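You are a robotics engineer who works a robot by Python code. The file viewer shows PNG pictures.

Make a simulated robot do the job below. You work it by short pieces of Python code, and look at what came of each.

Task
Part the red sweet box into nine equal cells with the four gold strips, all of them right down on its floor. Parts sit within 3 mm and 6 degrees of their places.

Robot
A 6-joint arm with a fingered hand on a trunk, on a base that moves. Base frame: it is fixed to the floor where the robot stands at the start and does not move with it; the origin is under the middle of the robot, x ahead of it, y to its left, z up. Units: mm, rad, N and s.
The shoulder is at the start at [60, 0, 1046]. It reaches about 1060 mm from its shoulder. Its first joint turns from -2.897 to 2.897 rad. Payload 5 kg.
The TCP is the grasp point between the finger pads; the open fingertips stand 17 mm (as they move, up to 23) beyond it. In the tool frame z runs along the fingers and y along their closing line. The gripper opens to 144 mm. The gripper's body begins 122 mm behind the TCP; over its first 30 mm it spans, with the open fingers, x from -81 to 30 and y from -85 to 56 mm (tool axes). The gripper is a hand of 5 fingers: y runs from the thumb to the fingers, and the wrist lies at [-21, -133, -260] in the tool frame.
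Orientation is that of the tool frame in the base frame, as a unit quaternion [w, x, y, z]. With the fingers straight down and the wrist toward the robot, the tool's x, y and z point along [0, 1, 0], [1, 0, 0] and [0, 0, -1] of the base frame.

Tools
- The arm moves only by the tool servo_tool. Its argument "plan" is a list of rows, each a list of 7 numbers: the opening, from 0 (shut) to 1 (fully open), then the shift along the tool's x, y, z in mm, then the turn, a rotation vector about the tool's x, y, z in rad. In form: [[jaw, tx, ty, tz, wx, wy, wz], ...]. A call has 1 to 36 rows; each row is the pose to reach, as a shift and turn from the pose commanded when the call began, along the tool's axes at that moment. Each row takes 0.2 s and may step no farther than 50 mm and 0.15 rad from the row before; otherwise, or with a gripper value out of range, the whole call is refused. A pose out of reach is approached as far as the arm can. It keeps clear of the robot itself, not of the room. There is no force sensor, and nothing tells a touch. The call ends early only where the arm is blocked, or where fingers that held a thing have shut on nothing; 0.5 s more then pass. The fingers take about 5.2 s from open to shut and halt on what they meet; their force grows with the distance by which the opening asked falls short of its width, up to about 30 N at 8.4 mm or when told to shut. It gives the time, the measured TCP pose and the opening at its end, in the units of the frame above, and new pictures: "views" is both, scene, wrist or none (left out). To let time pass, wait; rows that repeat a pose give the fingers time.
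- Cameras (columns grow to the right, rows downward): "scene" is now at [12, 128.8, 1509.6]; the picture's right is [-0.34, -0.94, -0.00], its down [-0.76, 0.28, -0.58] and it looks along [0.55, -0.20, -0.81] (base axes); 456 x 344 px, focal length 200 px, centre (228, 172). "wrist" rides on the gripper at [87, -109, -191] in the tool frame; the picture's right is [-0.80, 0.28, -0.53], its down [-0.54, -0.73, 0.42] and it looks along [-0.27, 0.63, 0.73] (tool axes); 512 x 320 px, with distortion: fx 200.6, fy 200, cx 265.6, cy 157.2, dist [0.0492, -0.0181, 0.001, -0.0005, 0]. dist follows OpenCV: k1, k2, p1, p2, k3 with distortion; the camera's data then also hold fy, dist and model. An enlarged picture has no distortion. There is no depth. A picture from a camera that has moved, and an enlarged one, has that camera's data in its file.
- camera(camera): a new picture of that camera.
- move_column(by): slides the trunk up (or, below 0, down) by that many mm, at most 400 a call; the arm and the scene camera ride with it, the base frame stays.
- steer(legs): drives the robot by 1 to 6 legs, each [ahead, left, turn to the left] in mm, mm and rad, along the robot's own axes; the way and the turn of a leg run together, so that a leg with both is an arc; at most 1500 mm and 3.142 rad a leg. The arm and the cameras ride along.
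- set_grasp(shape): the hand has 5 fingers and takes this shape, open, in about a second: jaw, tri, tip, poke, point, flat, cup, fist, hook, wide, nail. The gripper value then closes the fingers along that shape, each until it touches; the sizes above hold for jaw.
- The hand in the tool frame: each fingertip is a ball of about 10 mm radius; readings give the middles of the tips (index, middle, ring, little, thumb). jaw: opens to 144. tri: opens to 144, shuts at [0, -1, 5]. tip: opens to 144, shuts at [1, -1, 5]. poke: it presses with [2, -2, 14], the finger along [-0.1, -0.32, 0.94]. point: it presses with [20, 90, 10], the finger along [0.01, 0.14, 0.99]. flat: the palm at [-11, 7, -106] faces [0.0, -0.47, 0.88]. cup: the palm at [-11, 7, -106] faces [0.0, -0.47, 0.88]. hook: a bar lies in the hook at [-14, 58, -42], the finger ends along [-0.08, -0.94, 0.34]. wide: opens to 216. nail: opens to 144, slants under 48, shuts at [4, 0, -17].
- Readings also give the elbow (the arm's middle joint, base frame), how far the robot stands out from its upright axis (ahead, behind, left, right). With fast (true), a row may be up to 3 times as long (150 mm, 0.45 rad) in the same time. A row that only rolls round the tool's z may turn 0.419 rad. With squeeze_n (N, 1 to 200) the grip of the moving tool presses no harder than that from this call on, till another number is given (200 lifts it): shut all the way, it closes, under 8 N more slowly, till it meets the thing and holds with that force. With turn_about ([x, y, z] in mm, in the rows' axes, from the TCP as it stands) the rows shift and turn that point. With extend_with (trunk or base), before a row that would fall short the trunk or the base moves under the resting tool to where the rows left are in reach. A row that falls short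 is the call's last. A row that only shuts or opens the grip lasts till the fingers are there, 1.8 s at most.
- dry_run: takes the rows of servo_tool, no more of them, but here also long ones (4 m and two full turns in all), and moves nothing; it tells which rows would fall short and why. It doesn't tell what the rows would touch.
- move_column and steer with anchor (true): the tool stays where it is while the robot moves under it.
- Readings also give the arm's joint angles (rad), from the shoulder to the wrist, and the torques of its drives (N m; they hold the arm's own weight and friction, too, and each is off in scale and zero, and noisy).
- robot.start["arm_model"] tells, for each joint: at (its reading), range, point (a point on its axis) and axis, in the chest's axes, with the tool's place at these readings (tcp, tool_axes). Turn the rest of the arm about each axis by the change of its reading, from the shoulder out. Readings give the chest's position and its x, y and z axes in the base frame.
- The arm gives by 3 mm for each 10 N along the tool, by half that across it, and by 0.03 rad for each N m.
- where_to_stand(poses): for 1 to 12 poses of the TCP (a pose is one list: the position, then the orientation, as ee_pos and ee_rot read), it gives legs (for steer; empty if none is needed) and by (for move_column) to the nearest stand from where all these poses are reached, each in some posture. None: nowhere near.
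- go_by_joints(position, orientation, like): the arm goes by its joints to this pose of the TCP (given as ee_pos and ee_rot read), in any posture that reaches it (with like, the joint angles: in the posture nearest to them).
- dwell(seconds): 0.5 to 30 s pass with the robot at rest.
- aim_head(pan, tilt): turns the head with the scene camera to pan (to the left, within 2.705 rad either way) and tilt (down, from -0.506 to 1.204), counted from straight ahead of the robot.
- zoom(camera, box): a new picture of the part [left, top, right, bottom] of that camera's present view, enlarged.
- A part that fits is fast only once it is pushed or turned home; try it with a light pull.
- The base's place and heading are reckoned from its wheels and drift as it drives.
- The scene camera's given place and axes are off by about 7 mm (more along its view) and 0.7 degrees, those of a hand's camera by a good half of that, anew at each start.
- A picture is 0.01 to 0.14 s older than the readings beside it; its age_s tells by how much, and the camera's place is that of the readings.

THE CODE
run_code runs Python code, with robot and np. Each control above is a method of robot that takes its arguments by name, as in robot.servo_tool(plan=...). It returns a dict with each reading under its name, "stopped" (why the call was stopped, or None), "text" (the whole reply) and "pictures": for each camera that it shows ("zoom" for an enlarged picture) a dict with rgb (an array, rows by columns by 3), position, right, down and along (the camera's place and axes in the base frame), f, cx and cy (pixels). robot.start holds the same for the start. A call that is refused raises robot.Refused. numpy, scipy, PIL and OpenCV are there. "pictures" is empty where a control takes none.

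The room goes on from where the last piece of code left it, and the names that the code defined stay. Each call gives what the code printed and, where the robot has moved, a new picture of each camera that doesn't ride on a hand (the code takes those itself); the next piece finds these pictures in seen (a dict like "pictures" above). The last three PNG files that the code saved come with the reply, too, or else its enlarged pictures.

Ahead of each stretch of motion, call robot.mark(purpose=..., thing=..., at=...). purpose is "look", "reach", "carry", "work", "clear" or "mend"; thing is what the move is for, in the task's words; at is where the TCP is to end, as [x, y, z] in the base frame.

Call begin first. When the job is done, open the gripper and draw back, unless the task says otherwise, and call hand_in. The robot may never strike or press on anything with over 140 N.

Request:
begin()

```text
The code runs in /workdir/runs/start0.
clock: 0.0
ee_pos: [49.0, -342.0, 999.3]
ee_rot: [0.0, 0.708, 0.707, 0.0]
opening: 143.5
shape: jaw
fingertips: [[8.7, 81.7, 4.2], [-16.1, 81.3, 6.6], [-38.2, 83.5, 0.7], [-61.1, 80.1, -26.2], [-0.4, -82.9, 2.6]]
joint angles: [1.95, -0.101, 0.0, 2.115, 0.075, 1.716, -2.655]
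joint torques: [0.15, -14.85, -0.33, -12.76, 2.14, 1.78, 0.06]
elbow: [61.5, -3.7, 1401.4]
trunk travel left (down, up): [-455.0, 135.0]
robot x, y, heading: [0.8, -1.5, -0.003]
stands out: [319.0, 319.0, 319.0, 431.0]
chest position: [-0.5, 0.3, 1045.9]
chest axes: [[1.0, 0.0, 0.0006], [0.0, 1.0, 0.0004], [-0.0006, -0.0004, 1.0]]
head pan, tilt: [-0.347, 0.948]
at 0 s; pictures: scene
```

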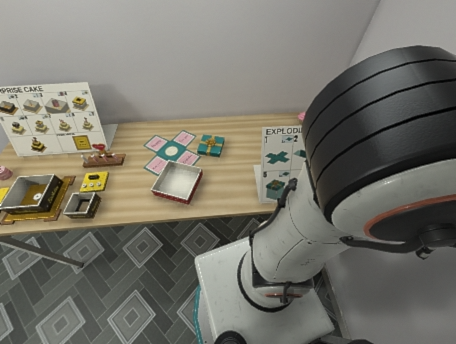

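```python
print(robot.start['text'])
print(robot.start.keys())
print(robot.start['arm_model'])
p=robot.start['pictures']['scene']; print({k:v for k,v in p.items() if k!='rgb'})
r=robot.zoom(camera='scene', box=[120,110,250,215])
r=robot.zoom(camera='scene', box=[0,70,160,230])
r=robot.zoom(camera='scene', box=[220,100,350,215])
print(r['text'])
```

```text
clock: 0.0
ee_pos: [49.0, -342.0, 999.3]
ee_rot: [0.0, 0.708, 0.707, 0.0]
opening: 143.5
shape: jaw
fingertips: [[8.7, 81.7, 4.2], [-16.1, 81.3, 6.6], [-38.2, 83.5, 0.7], [-61.1, 80.1, -26.2], [-0.4, -82.9, 2.6]]
joint angles: [1.95, -0.101, 0.0, 2.115, 0.075, 1.716, -2.655]
joint torques: [0.15, -14.85, -0.33, -12.76, 2.14, 1.78, 0.06]
elbow: [61.5, -3.7, 1401.4]
trunk travel left (down, up): [-455.0, 135.0]
robot x, y, heading: [0.8, -1.5, -0.003]
stands out: [319.0, 319.0, 319.0, 431.0]
chest position: [-0.5, 0.3, 1045.9]
chest axes: [[1.0, 0.0, 0.0006], [0.0, 1.0, 0.0004], [-0.0006, -0.0004, 1.0]]
head pan, tilt: [-0.347, 0.948]
dict_keys(['stopped', 'text', 'clock', 'ee_pos', 'ee_rot', 'opening', 'shape', 'fingertips', 'joint angles', 'joint torques', 'elbow', 'trunk travel left (down, up)', 'robot x, y, heading', 'stands out', 'chest position', 'chest axes', 'head pan, tilt', 'pictures', 'arm_model'])
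{'at': [1.94936, -0.1021, 0.0, 2.11604, 0.07575, 1.71618, -2.65395], 'range': [[-2.86234, 2.86234], [-1.46608, 2.05949], [0.0, 0.0], [0.03491, 2.56563], [-2.86234, 2.86234], [-2.86234, 2.86234], [-3.00197, 3.00197]], 'point': [[60.5, 0.4, -171.4], [60.6, 0.4, 0.2], [64.7, 10.5, 105.8], [59.8, -2.1, 356.1], [9.7, -127.9, 335.2], [-83.5, -362.2, 215.8], [-41.4, -362.2, 159.8]], 'axis': [[-0.0006, -0.0004, -1.0], [0.9292, -0.3696, -0.0004], [0.0, 0.0, 0.0], [0.9292, -0.3696, -0.0004], [-0.3341, -0.8396, -0.4282], [0.6249, -0.7651, -0.1554], [0.6013, -0.0004, -0.799]], 'slides': [False, False, False, False, False, False, False], 'tcp': [49.7, -341.0, -44.5], 'tool_axes': [[0.0, 1.0, -0.0004], [1.0, 0.0, -0.0006], [-0.0006, -0.0004, -1.0]]}
{'position': array([  12. ,  128.8, 1509.6]), 'right': array([-3.407e-01, -9.402e-01, -6.000e-04]), 'down': array([-0.7634,  0.277 , -0.5835]), 'along': array([ 0.5488, -0.1983, -0.8121]), 'f': 199.9, 'cx': 228.0, 'cy': 172.0, 'age_s': 0.027}
2.99 times; it has an f, cx and cy of its own
at 0 s; pictures: 002_zoom.png, 003_zoom.png, 004_zoom.png
```

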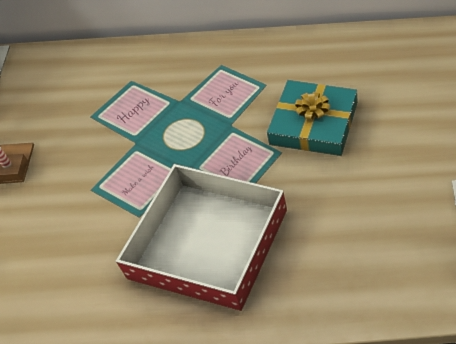

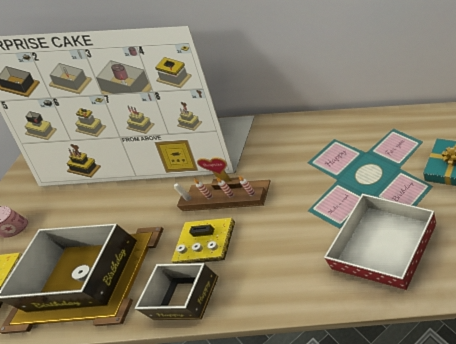

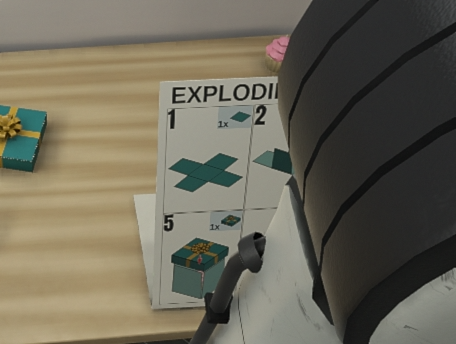

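```python
from PIL import Image
r=robot.camera(camera='wrist')
p=r['pictures']['wrist']; print({k:v for k,v in p.items() if k!='rgb'})
Image.fromarray(p['rgb']).resize((1024,640),Image.LANCZOS).save('w.png')
p=robot.start['pictures']['scene']
Image.fromarray(p['rgb']).resize((1368,1032),Image.LANCZOS).save('s.png')
```

```text
{'position': array([ -60.4, -253.8, 1191.6]), 'right': array([ 0.2826, -0.7961,  0.5351]), 'down': array([-0.7257, -0.5422, -0.4235]), 'along': array([ 0.6273, -0.2686, -0.731 ]), 'f': 200.6, 'cx': 265.6, 'cy': 157.2, 'fy': 200.0, 'dist': array([ 0.0492, -0.0181,  0.001 , -0.0005,  0.    ]), 'model': 'radial', 'age_s': 0.04}
at 0 s; pictures: w.png, s.png
```

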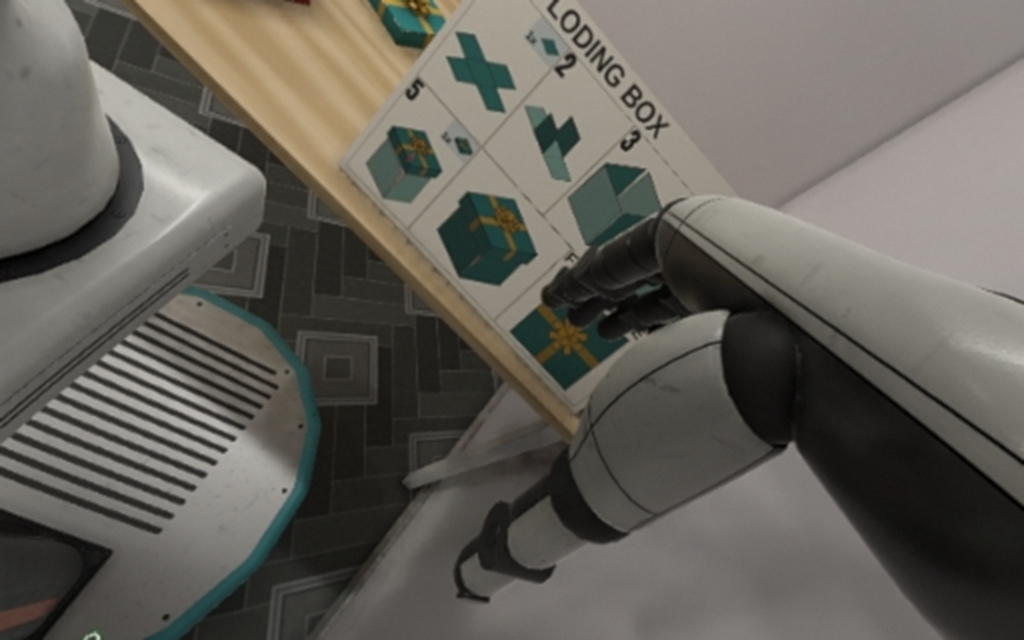

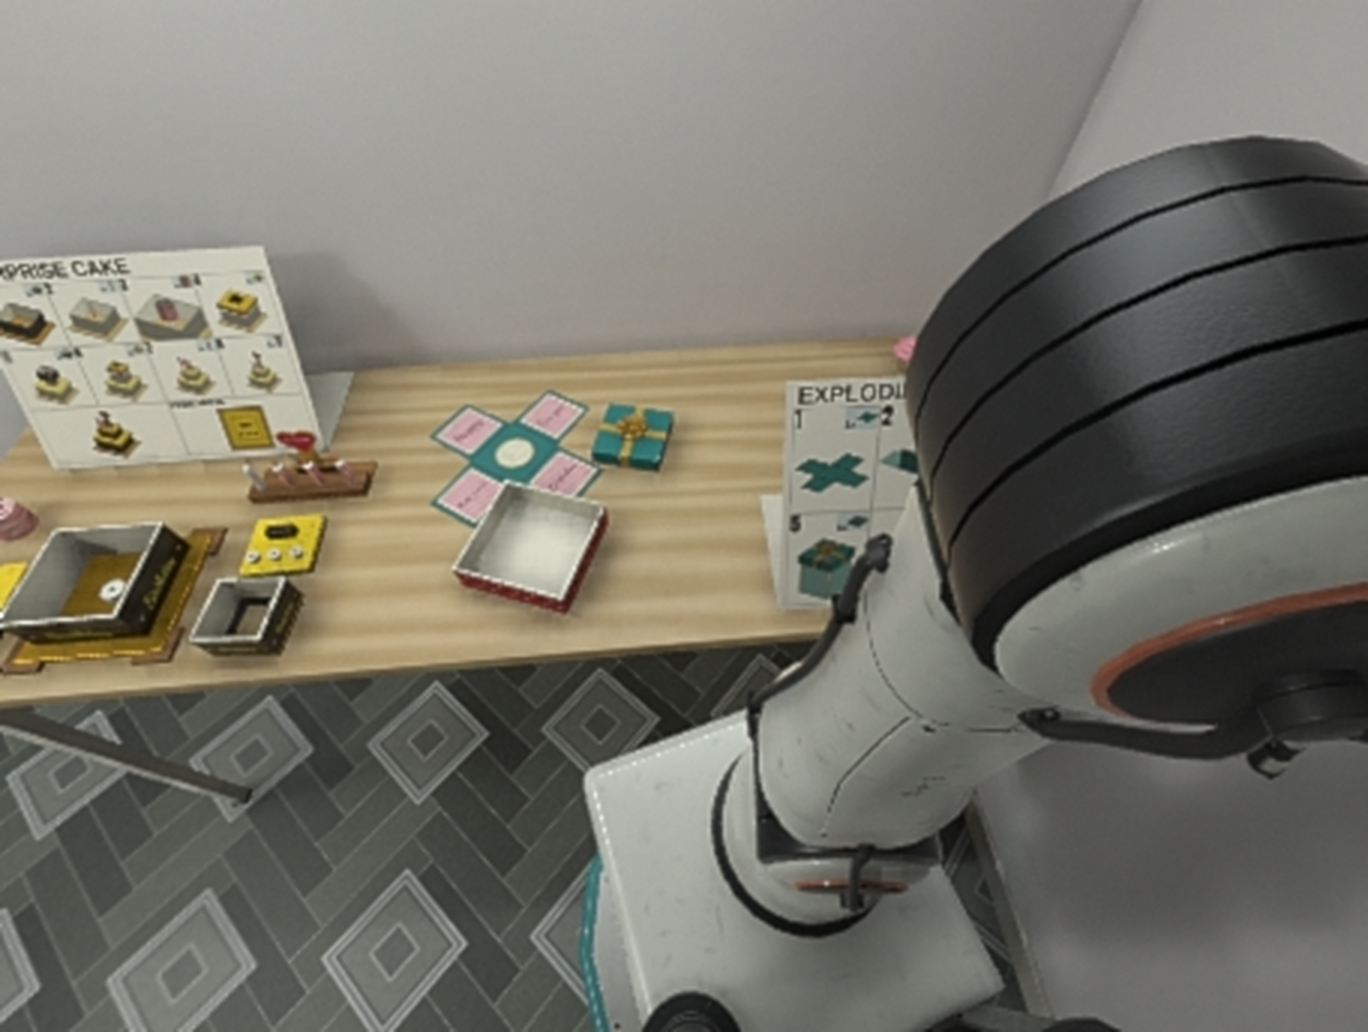

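```python
robot.mark(purpose='look', thing='gold strips', at=[49,-342,999])
r=robot.aim_head(pan=0.9, tilt=0.75)
def save(p,name,s=3):
    a=p['rgb']; Image.fromarray(a).resize((int(a.shape[1]*s),int(a.shape[0]*s)),Image.LANCZOS).save(name)
save(r['pictures']['scene'],'s.png')
```

```text
at 2 s; pictures: scene, s.png
```

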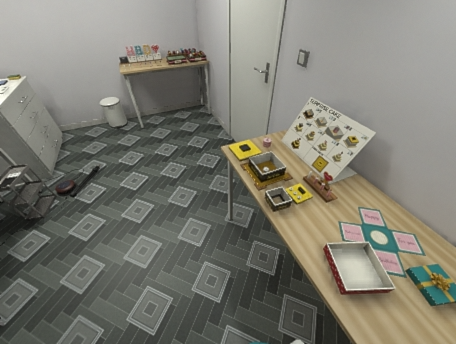

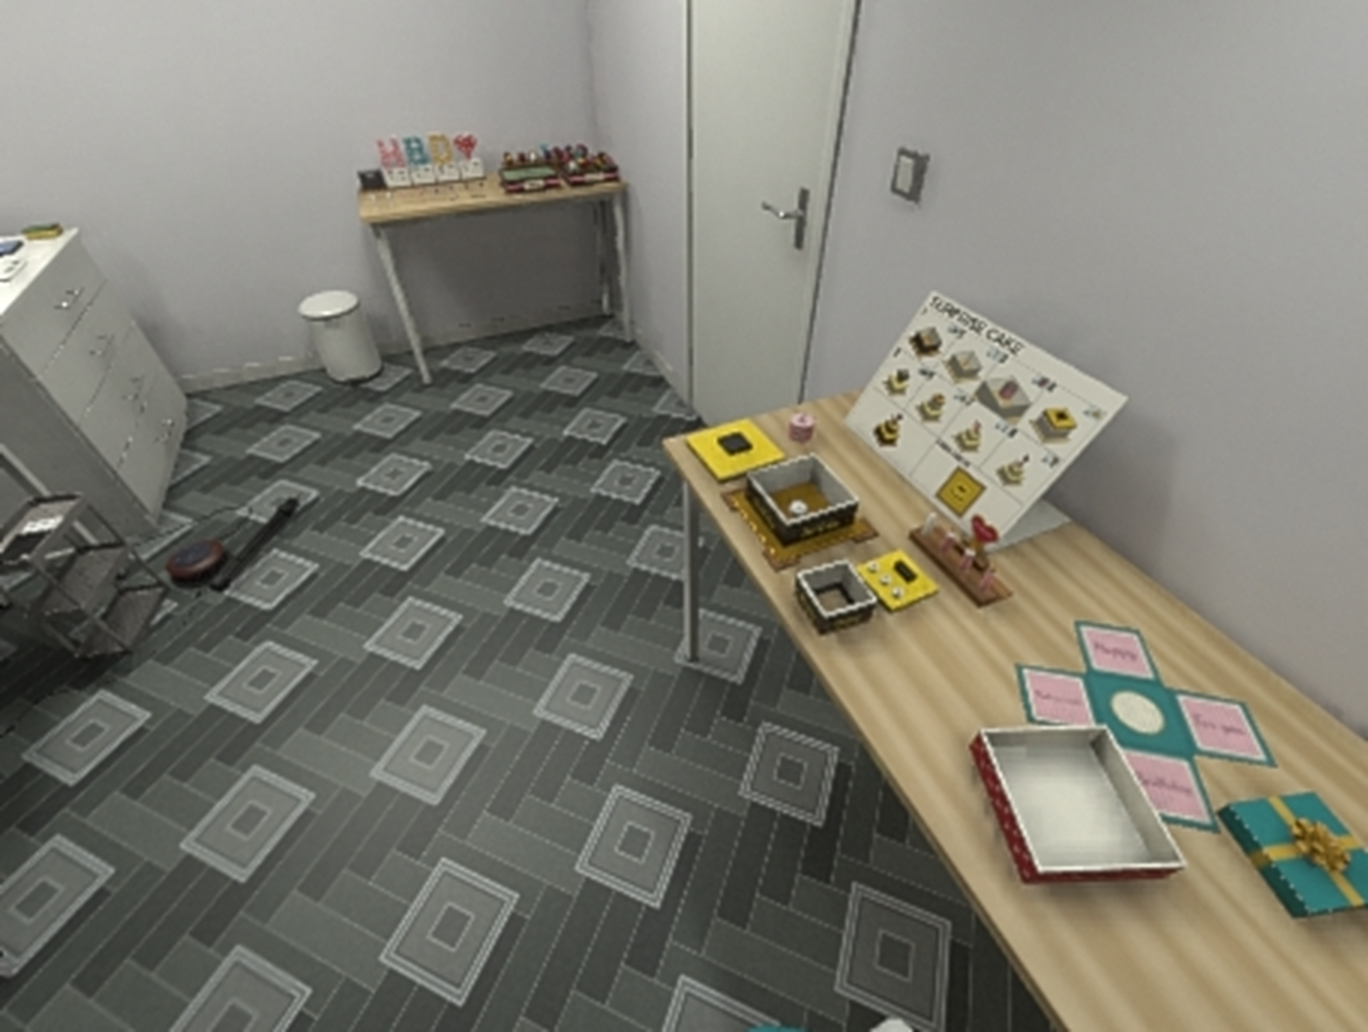

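```python
r=robot.zoom(camera='scene', box=[115,25,215,100]); save(r['pictures']['zoom'],'z1.png',2)
r=robot.zoom(camera='scene', box=[0,55,76,112]); save(r['pictures']['zoom'],'z2.png',2)
r=robot.aim_head(pan=2.2, tilt=0.65)
save(r['pictures']['scene'],'s.png')
```

```text
at 4 s; pictures: scene, z1.png, z2.png, s.png
```

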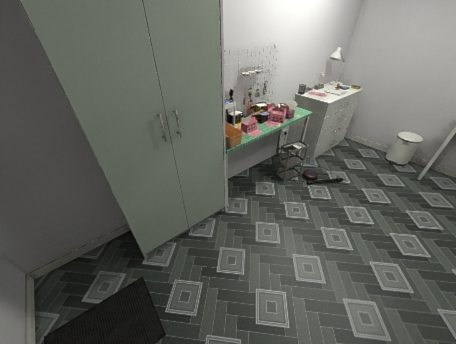

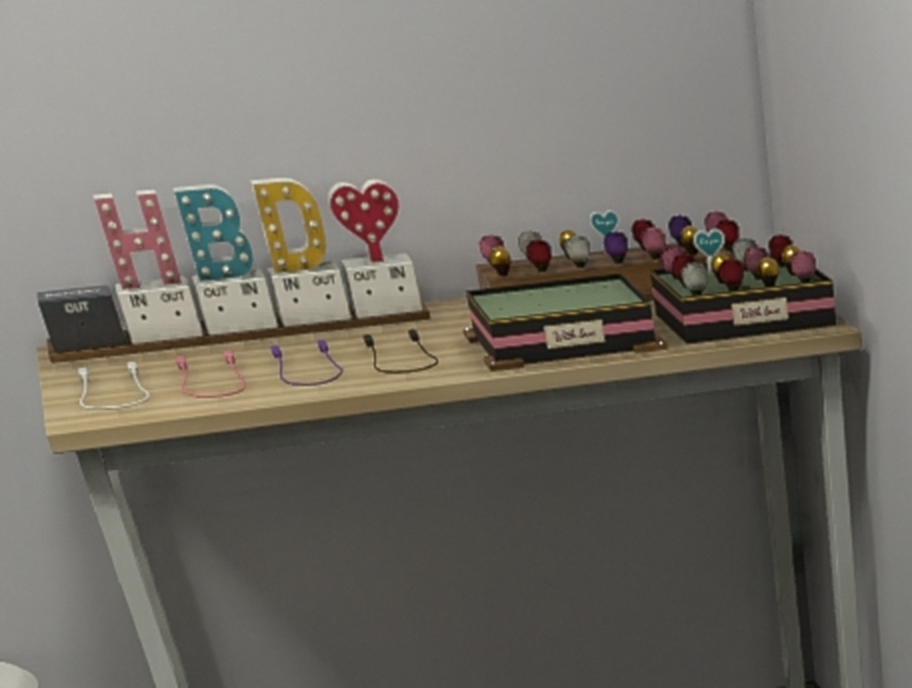

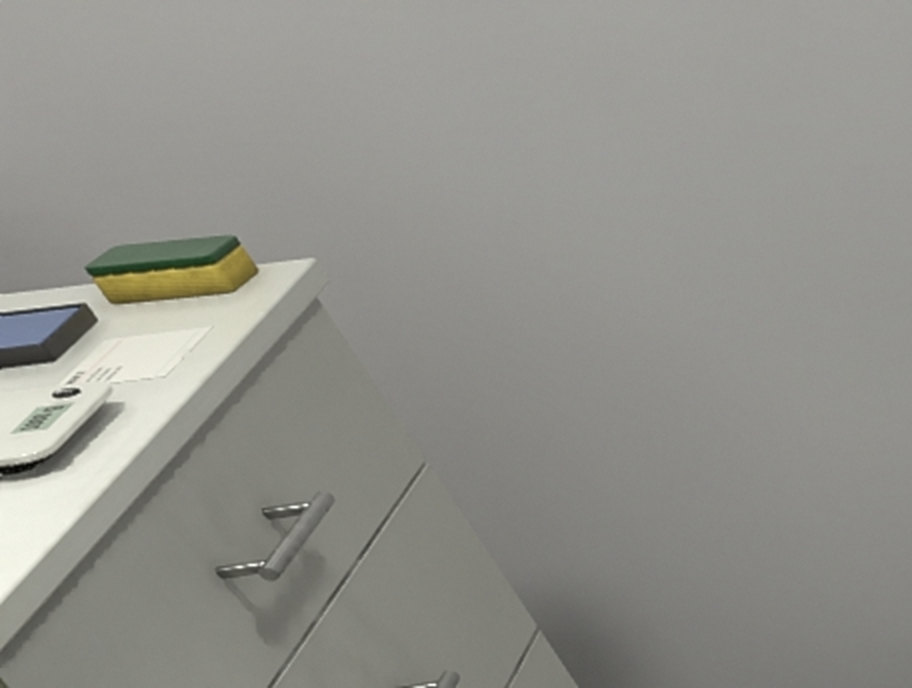

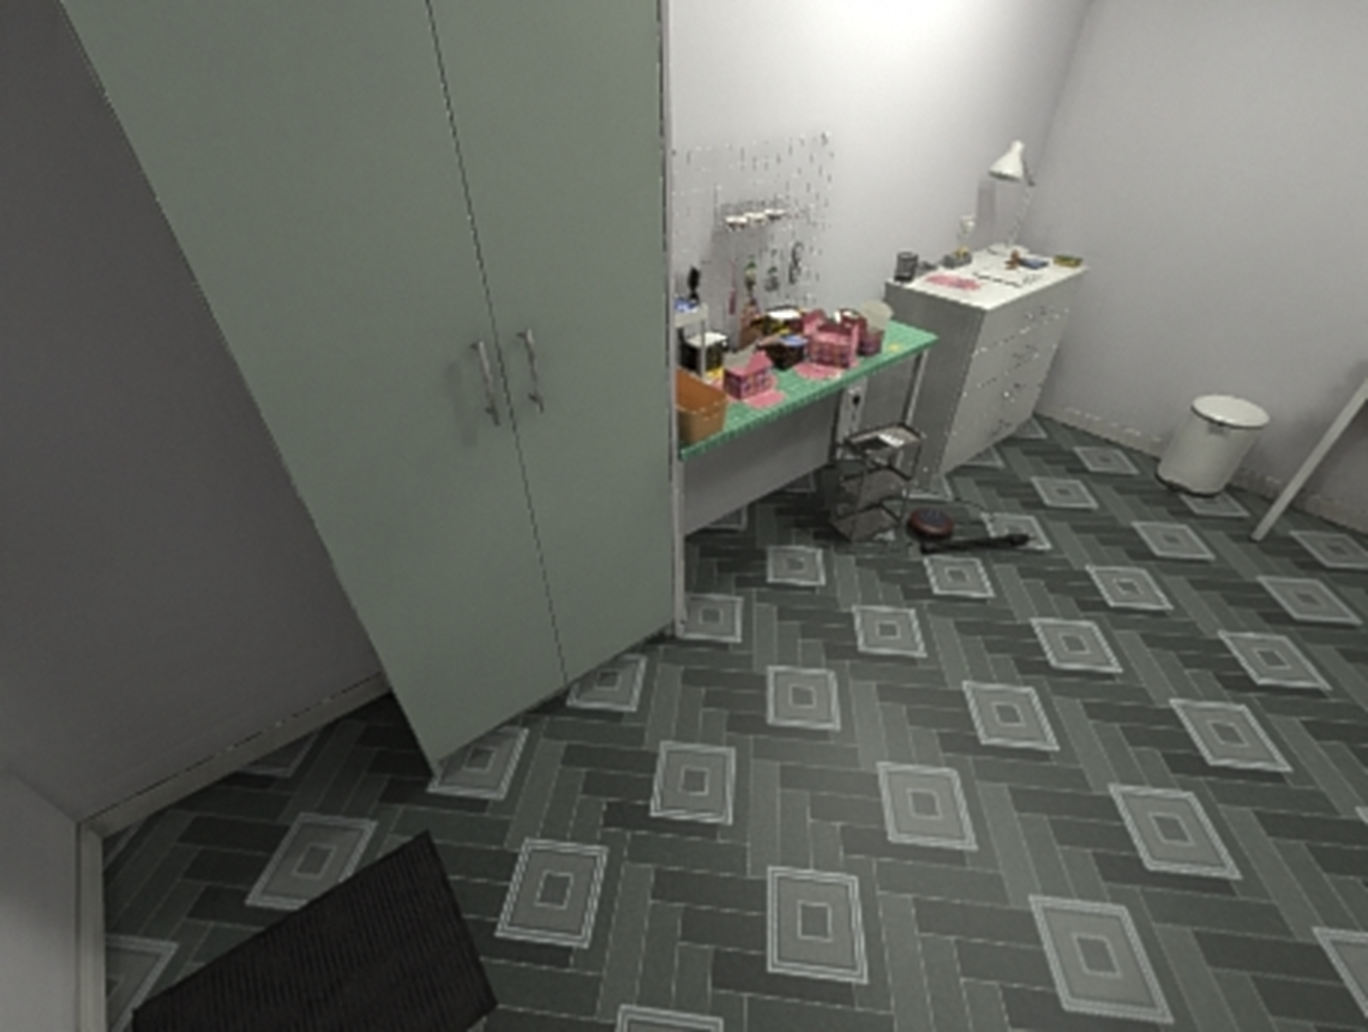

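```python
r=robot.zoom(camera='scene', box=[215,90,291,150]); save(r['pictures']['zoom'],'z1.png',2)
r=robot.zoom(camera='scene', box=[250,85,326,142]); save(r['pictures']['zoom'],'z2.png',2)
r=robot.zoom(camera='scene', box=[290,60,366,117]); save(r['pictures']['zoom'],'z3.png',2)
```

```text
at 4 s; pictures: z1.png, z2.png, z3.png
```

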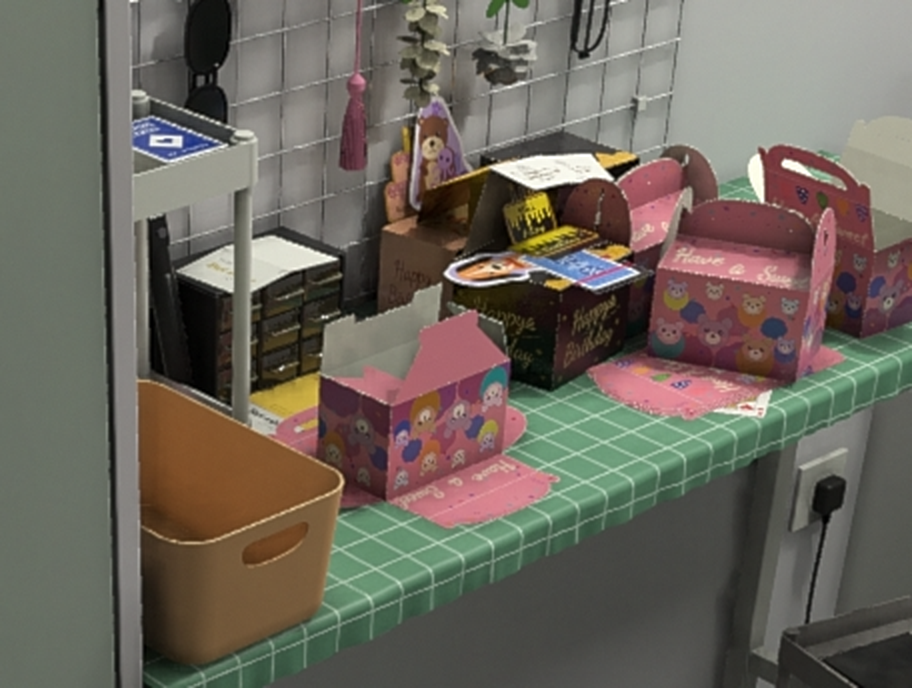

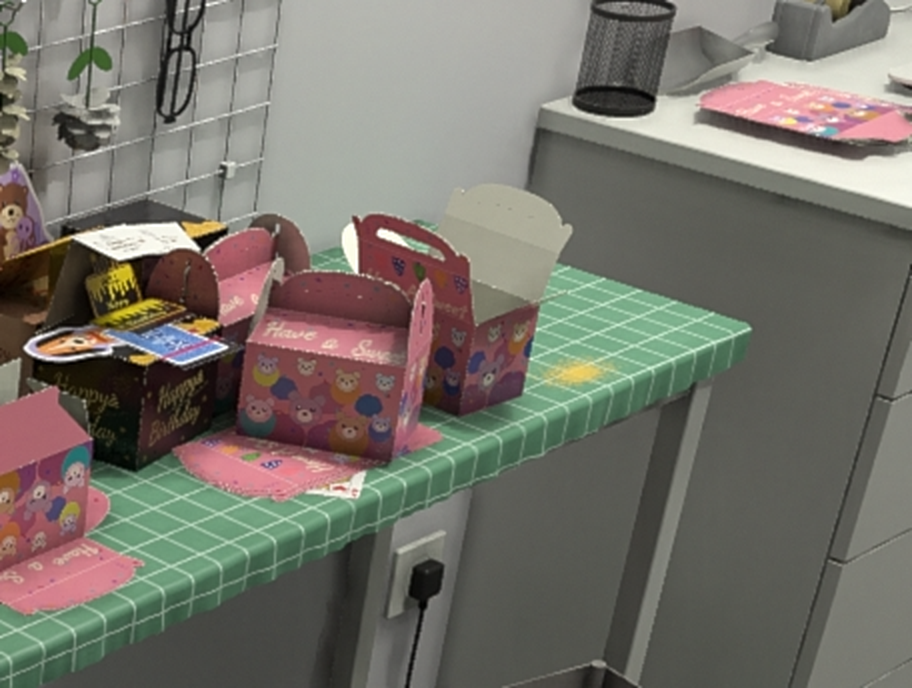

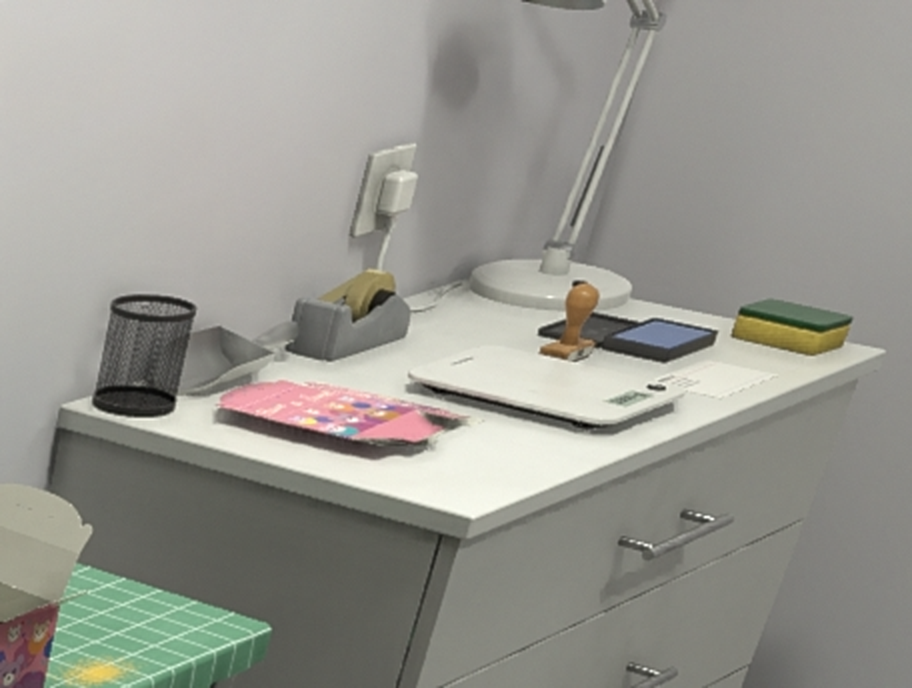

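```python
print({k:v for k,v in seen['scene'].items() if k!='rgb'})
r=robot.aim_head(pan=-0.5, tilt=0.8)
p=r['pictures']['scene']; print({k:v for k,v in p.items() if k!='rgb'})
save(p,'s.png')
```

```text
{'position': array([-116. ,  230.6, 1535.3]), 'right': array([8.078e-01, 5.894e-01, 7.000e-04]), 'down': array([ 0.3566, -0.4878, -0.7968]), 'along': array([-0.4693,  0.644 , -0.6042]), 'f': 199.9, 'cx': 228.0, 'cy': 172.0, 'age_s': 0.033}
{'position': array([  14.8,  113.8, 1521.7]), 'right': array([-4.793e-01, -8.777e-01, -7.000e-04]), 'down': array([-0.6294,  0.3442, -0.6967]), 'along': array([ 0.6117, -0.3335, -0.7174]), 'f': 199.9, 'cx': 228.0, 'cy': 172.0, 'age_s': 0.038}
at 6 s; pictures: scene, s.png
```

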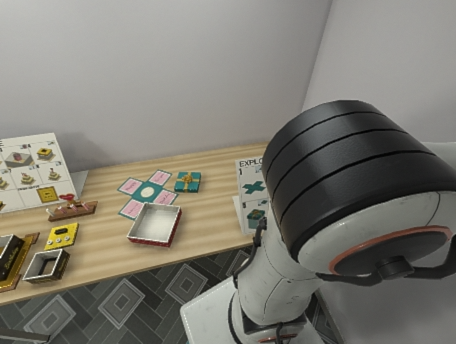

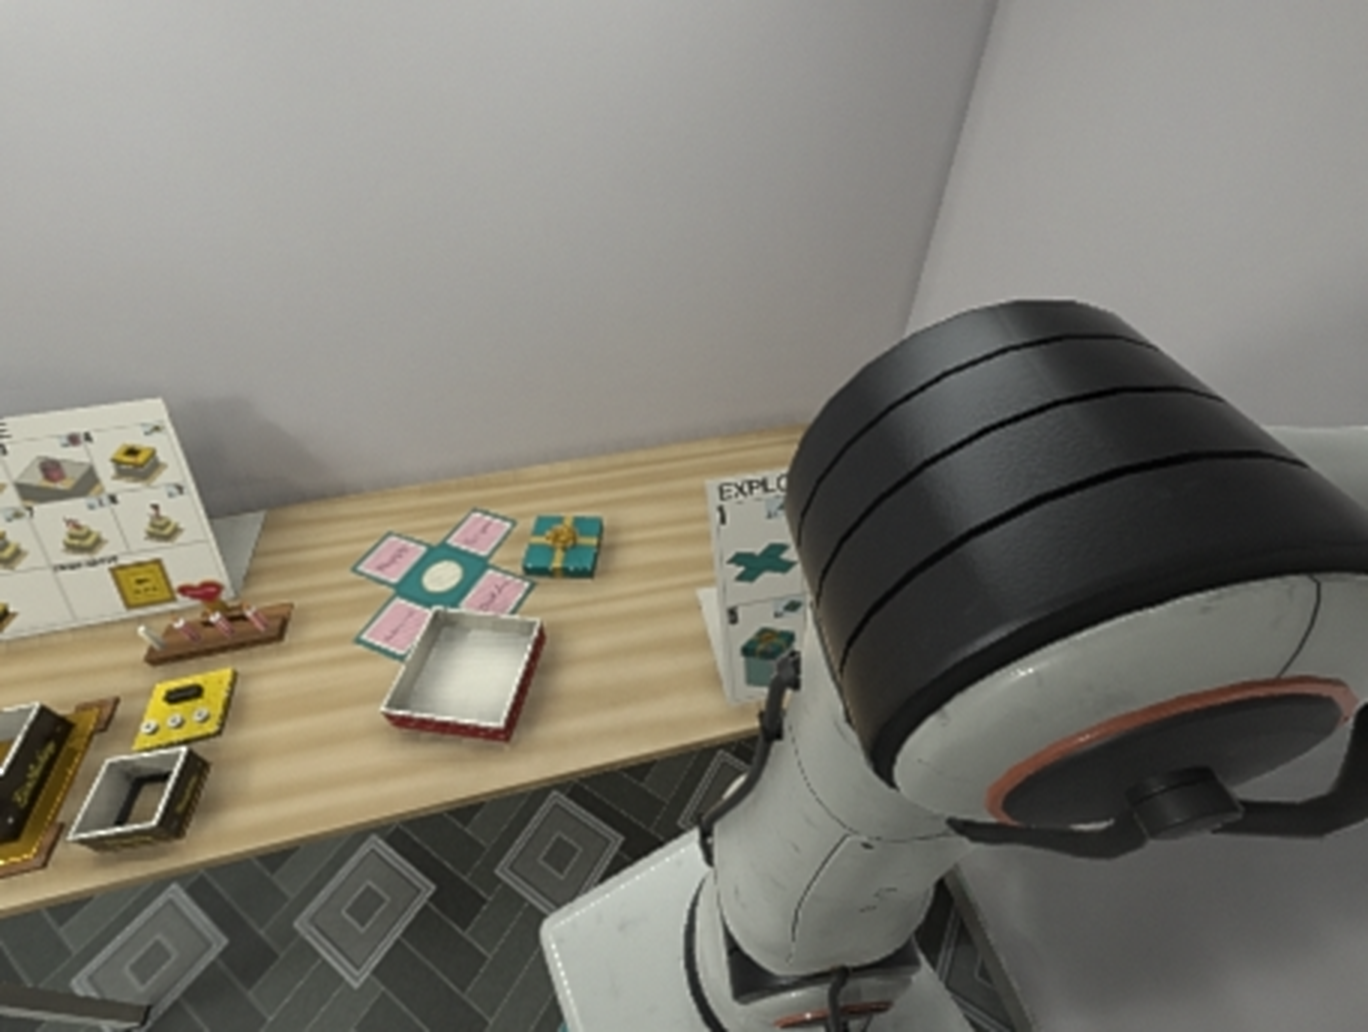

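```python
import cv2
def ray(p,u,v):
    if 'dist' in p and p.get('dist') is not None:
        K=np.array([[p['f'],0,p['cx']],[0,p.get('fy',p['f']),p['cy']],[0,0,1]])
        x,y=cv2.undistortPoints(np.array([[[u,v]]],float),K,np.array(p['dist']))[0,0]
    else:
        x=(u-p['cx'])/p['f']; y=(v-p['cy'])/p['f']
    d=np.array(p['along'])+x*np.array(p['right'])+y*np.array(p['down'])
    return np.array(p['position'],float), d/np.linalg.norm(d)
def onz(p,u,v,z):
    o,d=ray(p,u,v); return o+d*(z-o[2])/d[2]
def tri(rays):
    A=np.zeros((3,3));b=np.zeros(3)
    for o,d in rays:
        M=np.eye(3)-np.outer(d,d);A+=M;b+=M@o
    x=np.linalg.solve(A,b)
    return x,[np.linalg.norm((np.eye(3)-np.outer(d,d))@(x-o)) for o,d in rays]
def proj(p,X):
    X=np.atleast_2d(np.array(X,float))-np.array(p['position'])
    c=np.stack([X@np.array(p['right']),X@np.array(p['down']),X@np.array(p['along'])],1)
    if 'dist' in p and p.get('dist') is not None:
        K=np.array([[p['f'],0,p['cx']],[0,p.get('fy',p['f']),p['cy']],[0,0,1]])
        return cv2.projectPoints(c,np.zeros(3),np.zeros(3),K,np.array(p['dist']))[0][:,0]
    return np.stack([p['cx']+p['f']*c[:,0]/c[:,2],p['cy']+p['f']*c[:,1]/c[:,2]],1)
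np.set_printoptions(precision=2,suppress=True)
s0=robot.start['pictures']['scene']
w0=robot.camera(camera='wrist')['pictures']['wrist']
print(tri([ray(s0,779/3,608/3),ray(w0,340/2,163/2)]))
print(tri([ray(s0,660/3,470/3),ray(w0,424/2,49/2)]))
for z in (750,):
  for n,(u,v) in dict(box1=(455,570),box2=(507,483),box3=(607,505),box4=(563,600),edgeL=(0,708),edgeR=(800,643),backL=(360,372),backR=(900,338),cup=(905,355)).items():
    print(n,onz(s0,u/3,v/3,z))
print('corner',onz(w0,575/2,440/2,750), 'floor/wall',onz(w0,310/2,639/2,0),onz(w0,505/2,385/2,0))
r=robot.zoom(camera='wrist', box=[140,0,400,230]); save(r['pictures']['zoom'],'z1.png',2)
```

```text
(array([ 306.34, -108.85,  800.81]), [np.float64(2.8068213879294555), np.float64(2.8068213879295794)])
(array([605.45, -52.14, 793.57]), [np.float64(14.365143892585131), np.float64(14.365143892585175)])
box1 [548.18 291.95 750.  ]
box2 [685.44 191.1  750.  ]
box3 [586.97  50.44 750.  ]
box4 [445.99 154.47 750.  ]
edgeL [539.32 861.4  750.  ]
edgeR [ 272.75 -132.17  750.  ]
backL [1048.12  403.78  750.  ]
backR [ 787.71 -607.07  750.  ]
cup [ 739.77 -588.49  750.  ]
corner [ 176.53 -541.26  750.  ] floor/wall [-142.38 -491.34    0.  ] [ 622.61 -696.13    0.  ]
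at 6 s; pictures: z1.png
```

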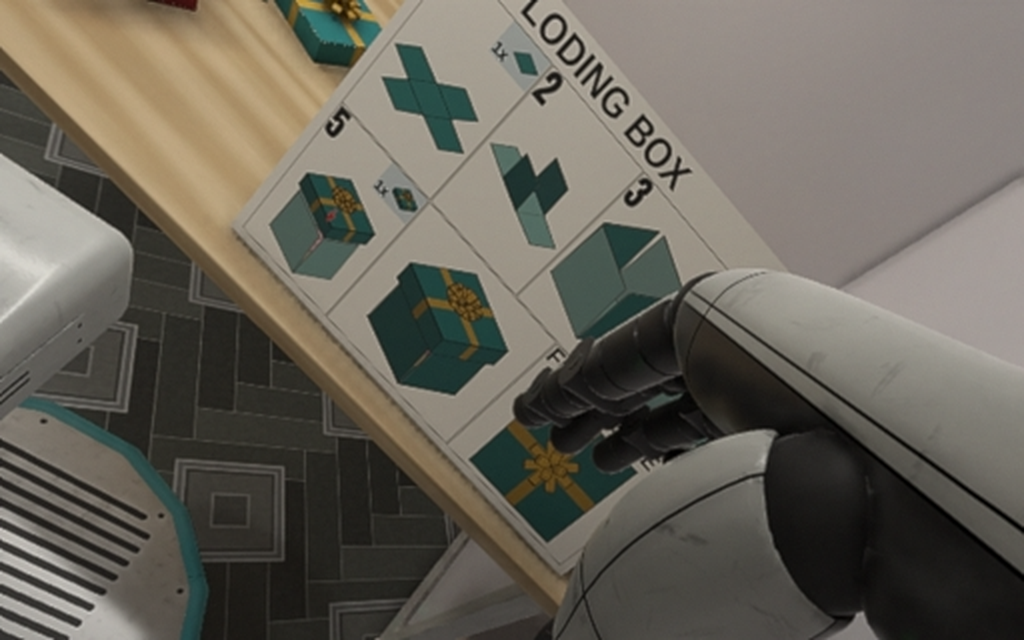

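```python
r=robot.aim_head(pan=-2.6, tilt=0.6)
p=r['pictures']['scene']; print({k:v for k,v in p.items() if k!='rgb'})
save(p,'s.png')
```

```text
{'position': array([-142.5,  106.1, 1539.9]), 'right': array([-0.52,  0.86,  0.  ]), 'down': array([ 0.48,  0.29, -0.83]), 'along': array([-0.71, -0.43, -0.56]), 'f': 199.9, 'cx': 228.0, 'cy': 172.0, 'age_s': 0.041}
at 9 s; pictures: scene, s.png
```

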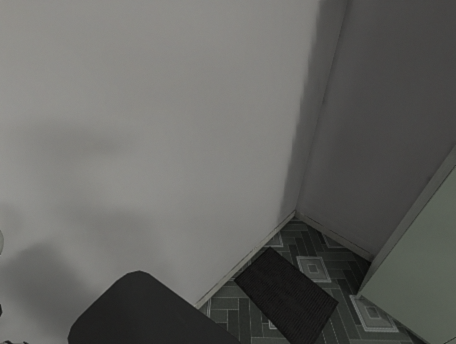

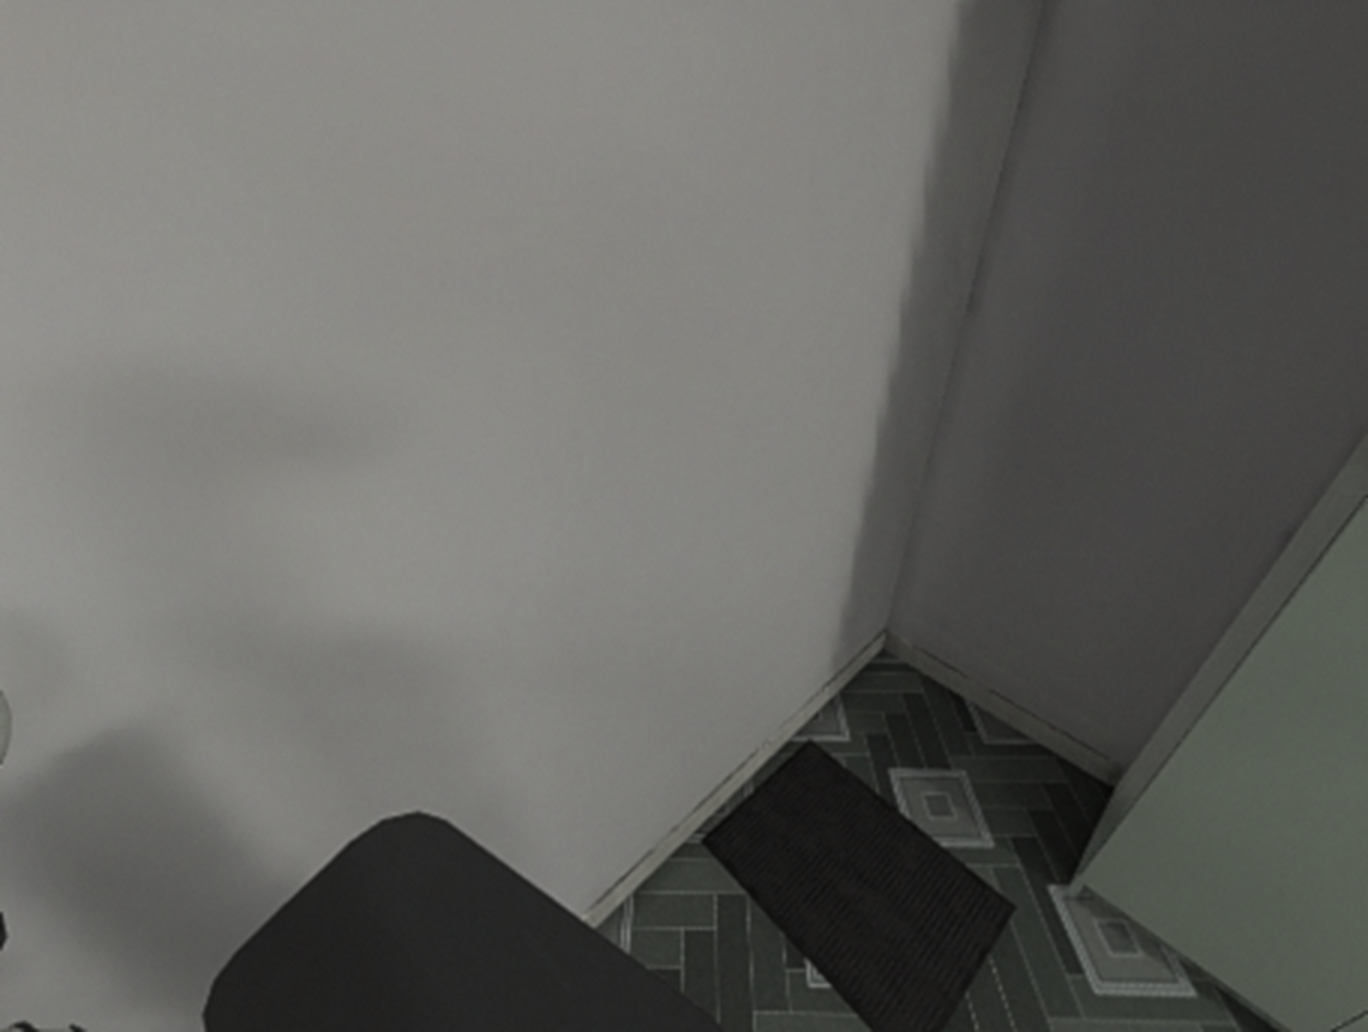

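```python
r=robot.aim_head(pan=0.15, tilt=0.9)
s1=r['pictures']['scene']; print({k:v for k,v in s1.items() if k!='rgb'})
save(s1,'s.png')
u,v=proj(s1,[450,-250,900])[0]; print(u,v)
r=robot.zoom(camera='scene', box=[int(u-66),int(v-50),int(u+66),int(v+50)]); z1=r['pictures']['zoom']; save(z1,'z1.png',2)
```

```text
{'position': array([  18.8,  167.3, 1513.5]), 'right': array([ 0.15, -0.99, -0.  ]), 'down': array([-0.77, -0.12, -0.62]), 'along': array([ 0.62,  0.09, -0.78]), 'f': 199.9, 'cx': 228.0, 'cy': 172.0, 'age_s': 0.043}
363.1597934524624 199.68539530368295
at 12 s; pictures: scene, s.png, z1.png
```

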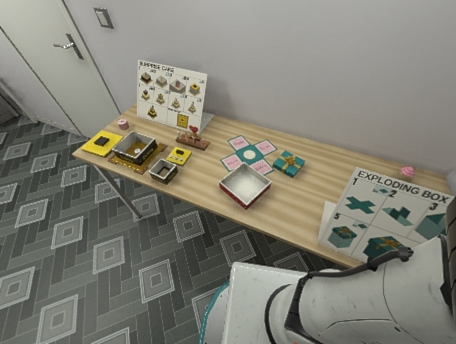

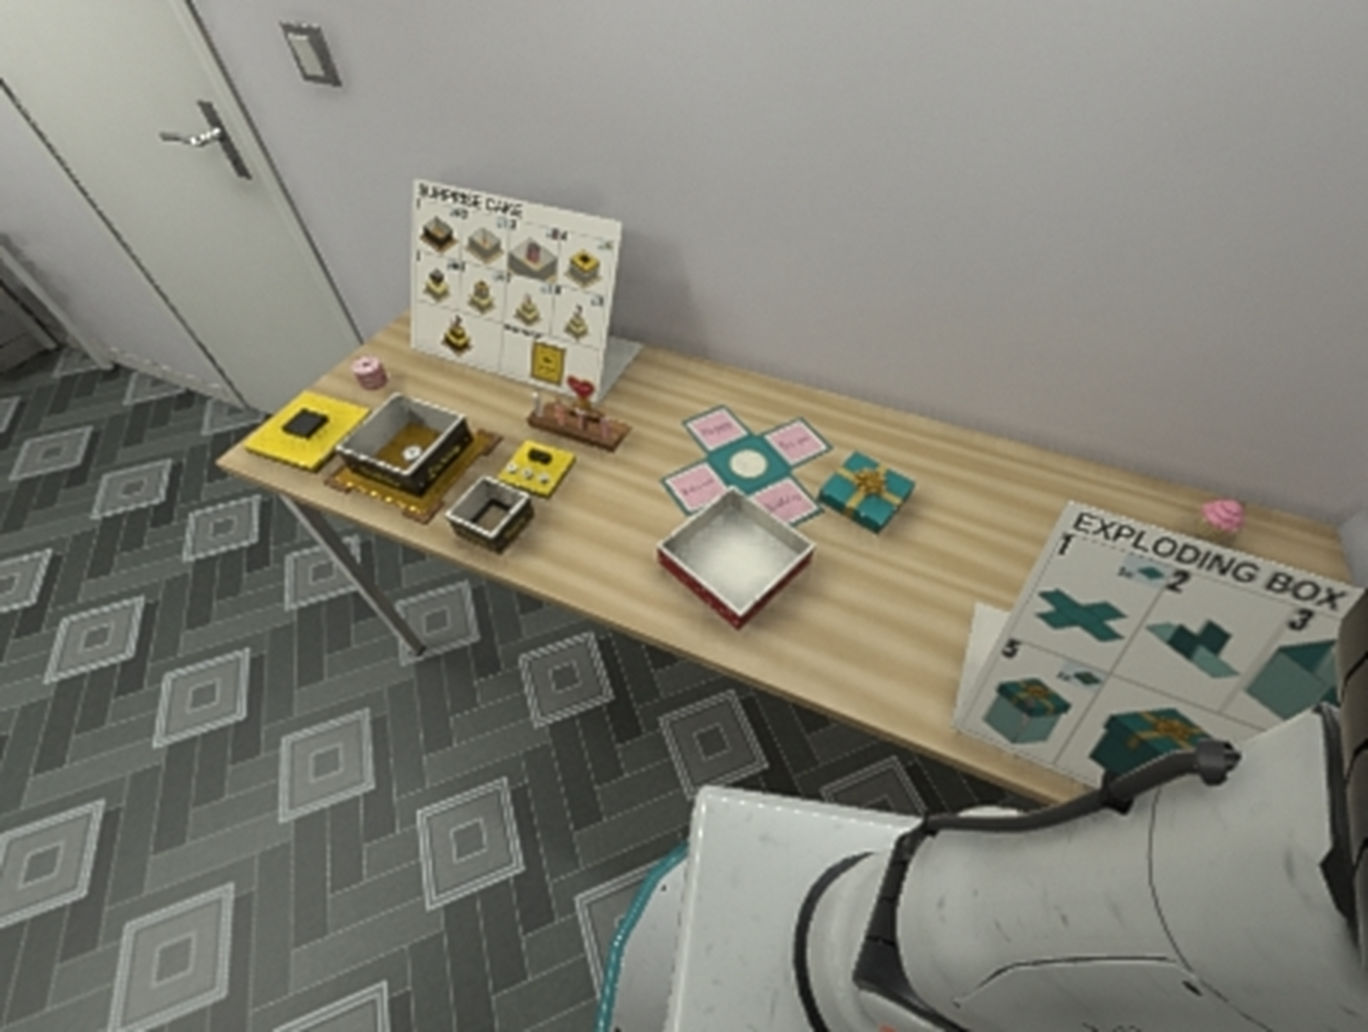

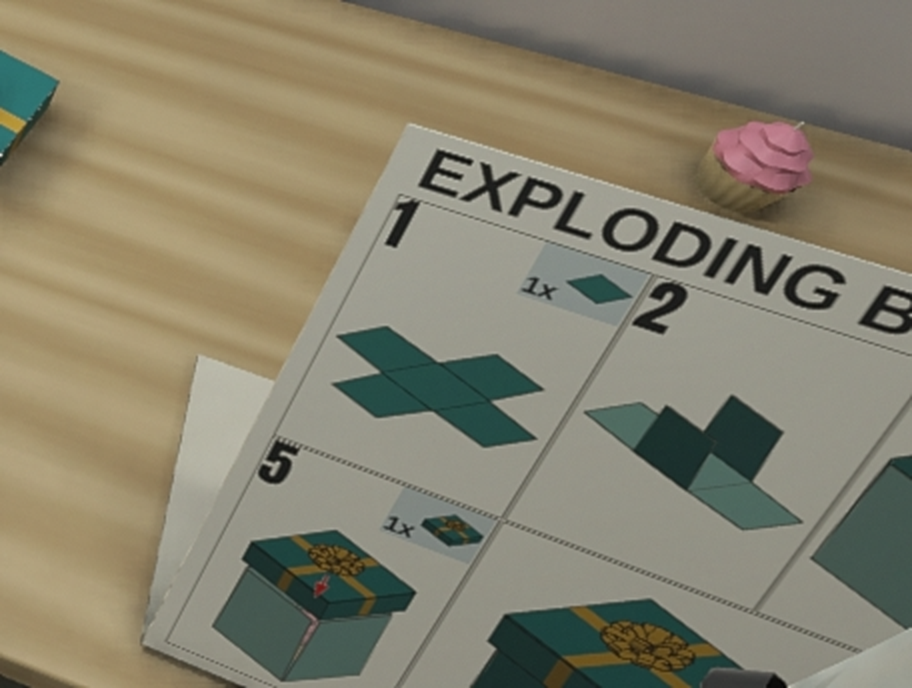

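```python
wz=robot.zoom(camera='wrist', box=[140,0,400,230])['pictures']['zoom']
for n,a,b in [('BL',(143,648),(233,229)),('cross',(502,521),(428,203)),('top2',(654,277),(552,67)),('cross2',(754,612),(517,297)),('l5',(275,437),(338,107))]:
    print(n,tri([ray(z1,a[0]/2,a[1]/2),ray(wz,b[0]/2,b[1]/2)]))
print('base corner',onz(z1,198/2,355/2,800))
print('shadow top-left',onz(z1,408/2,124/2,800),onz(z1,911/2,272/2,800))
print('cupcake',onz(z1,735/2,190/2,800))
print('table', onz(s1,217/3,460/3,800),onz(s1,1050/3,797/3,800),onz(s1,1335/3,522/3,800),onz(s1,640/3,342/3,800))
save(s1,'s.png',1)
```

```text
BL (array([ 306.94, -109.37,  795.67]), [np.float64(3.6538652319512592), np.float64(3.6538652319513254)])
cross (array([ 343.16, -231.88,  913.49]), [np.float64(4.921564853674303), np.float64(4.92156485367409)])
top2 (array([ 407.47, -251.48, 1026.26]), [np.float64(3.431942641348946), np.float64(3.4319426413490395)])
cross2 (array([ 316.37, -330.19,  913.08]), [np.float64(4.121644577625477), np.float64(4.12164457762543)])
l5 (array([ 370.43, -136.19,  913.71]), [np.float64(5.789192128822944), np.float64(5.789192128822807)])
base corner [ 492.46 -164.32  800.  ]
shadow top-left [ 699.25 -331.64  800.  ] [ 620.3  -611.55  800.  ]
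cupcake [ 672.43 -528.36  800.  ]
table [ 581.76 1029.58  800.  ] [ 248.11 -207.57  800.  ] [ 716.52 -719.59  800.  ] [1002.63  405.17  800.  ]
at 12 s; pictures: s.png
```

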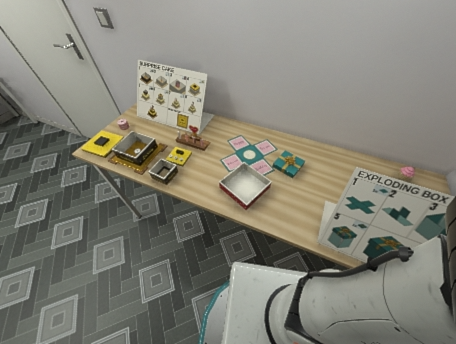

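```python
from scipy.spatial.transform import Rotation as Rot, Slerp
from scipy.optimize import least_squares
np.set_printoptions(precision=3,suppress=True,linewidth=150)
def q2R(q): return Rot.from_quat([q[1],q[2],q[3],q[0]]).as_matrix()
def R2q(R):
    q=Rot.from_matrix(R).as_quat(); return [float(q[3]),float(q[0]),float(q[1]),float(q[2])]
R0=np.array([[0,1,0],[1,0,0],[0,0,-1]],float)
def Rz(a): return Rot.from_rotvec([0,0,a]).as_matrix()
def Rdown(yaw,tilt=0.): return Rz(yaw)@R0@Rot.from_rotvec([tilt,0,0]).as_matrix()
AM=robot.start['arm_model']
def fk(q,full=False):
    R=np.eye(3);t=np.zeros(3);pts=[]
    for i in range(7):
        a=np.array(AM['axis'][i]);p=np.array(AM['point'][i])
        pts.append(R@p+t)
        if np.linalg.norm(a)<.5: continue
        Ri=Rot.from_rotvec(a/np.linalg.norm(a)*(q[i]-AM['at'][i])).as_matrix()
        t=R@(p-Ri@p)+t; R=R@Ri
    P=R@np.array(AM['tcp'])+t; Rt=R@np.array(AM['tool_axes']).T
    return (P,Rt,np.array(pts)) if full else (P,Rt)
last=r0=robot.start
state={'p':np.array(robot.start['ee_pos']),'R':q2R(robot.start['ee_rot']),'jaw':1.0}
def rows_for(wps,step=40.,astep=0.12,ease=True):
    # wps: list of (pos,R,jaw); returns rows from commanded pose
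    p0,Rs,j0=state['p'],state['R'],state['jaw']
    rows=[];pp,RR,jj=p0,Rs,j0
    for w in wps:
        p,R,j=np.array(w[0],float),w[1],w[2]
        st=w[3] if len(w)>3 else step
        rv=Rot.from_matrix(RR.T@R).as_rotvec()
        n=max(1,int(np.ceil(max(np.linalg.norm(p-pp)/st,np.linalg.norm(rv)/astep)-1e-6)))
        for k in range(1,n+1):
            s=k/n
            pk=pp+(p-pp)*s; Rk=RR@Rot.from_rotvec(rv*s).as_matrix()
            rows.append([float(np.clip(jj+(j-jj)*s,0,1))]+list(map(float,Rs.T@(pk-p0)))+list(map(float,Rot.from_matrix(Rs.T@Rk).as_rotvec())))
        pp,RR,jj=p,R,j
    return rows
def show(r):
    print({k:r[k] for k in ('stopped','clock','ee_pos','ee_rot','opening','joint angles','joint torques','trunk travel left (down, up)') if k in r})
def move(wps,views=None,dry=False,**kw):
    global last
    rk={k:kw.pop(k) for k in ('step','astep') if k in kw}
    rows=rows_for(wps,**rk)
    if dry:
        r=robot.dry_run(plan=rows); print(len(rows),r['text']); return r
    if views: kw['views']=views
    r=robot.servo_tool(plan=rows,**kw); last=r
    state['p']=np.array(wps[-1][0],float);state['R']=wps[-1][1];state['jaw']=wps[-1][2]
    e=np.array(r['ee_pos'])-state['p']; ea=Rot.from_matrix(q2R(r['ee_rot'])@state['R'].T).as_rotvec()
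    show(r); print('err',e,np.degrees(ea))
    if r['stopped']:
        print(r['text']); state['p']=np.array(r['ee_pos']);state['R']=q2R(r['ee_rot'])
    return r
print(fk(robot.start['joint angles'],True))
r=move([([130,-335,1120],Rdown(-0.05),1),([260,-290,1160],Rdown(-0.15),1),([580,-190,1160],Rdown(-0.5),1)],dry=True)
print(r.keys())
```

```text
(array([  49.12 , -341.304,  -44.635]), array([[-0.001,  1.   , -0.001],
       [ 1.   ,  0.001, -0.001],
       [-0.001, -0.001, -1.   ]]), array([[  60.5  ,    0.4  , -171.4  ],
       [  60.6  ,    0.4  ,    0.2  ],
       [  64.663,   10.39 ,  105.812],
       [  59.653,   -2.463,  356.097],
       [   9.473, -128.23 ,  335.189],
       [ -83.874, -362.463,  215.774],
       [ -41.816, -362.465,  159.742]]))
17 would fall short: row 9, 10, 11, 12, 13, 14, 15, 16, 17 (row 9: the arm would meet the robot's body; short by 26.0 mm and 0.035 rad; another posture of the arm reaches the last pose; with extend_with the robot looks for a place from which the rows are in reach)
fingertips at the last pose, as now bent (base frame): [[655.0, -219.0, 1156.0], [644.0, -242.0, 1155.0], [634.0, -263.0, 1161.0], [621.0, -280.0, 1187.0], [507.0, -149.0, 1158.0]]
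dict_keys(['stopped', 'text', 'would fall short', 'fingertips at the last pose, as now bent (base frame)', 'pictures'])
at 12 s; pictures: scene
```

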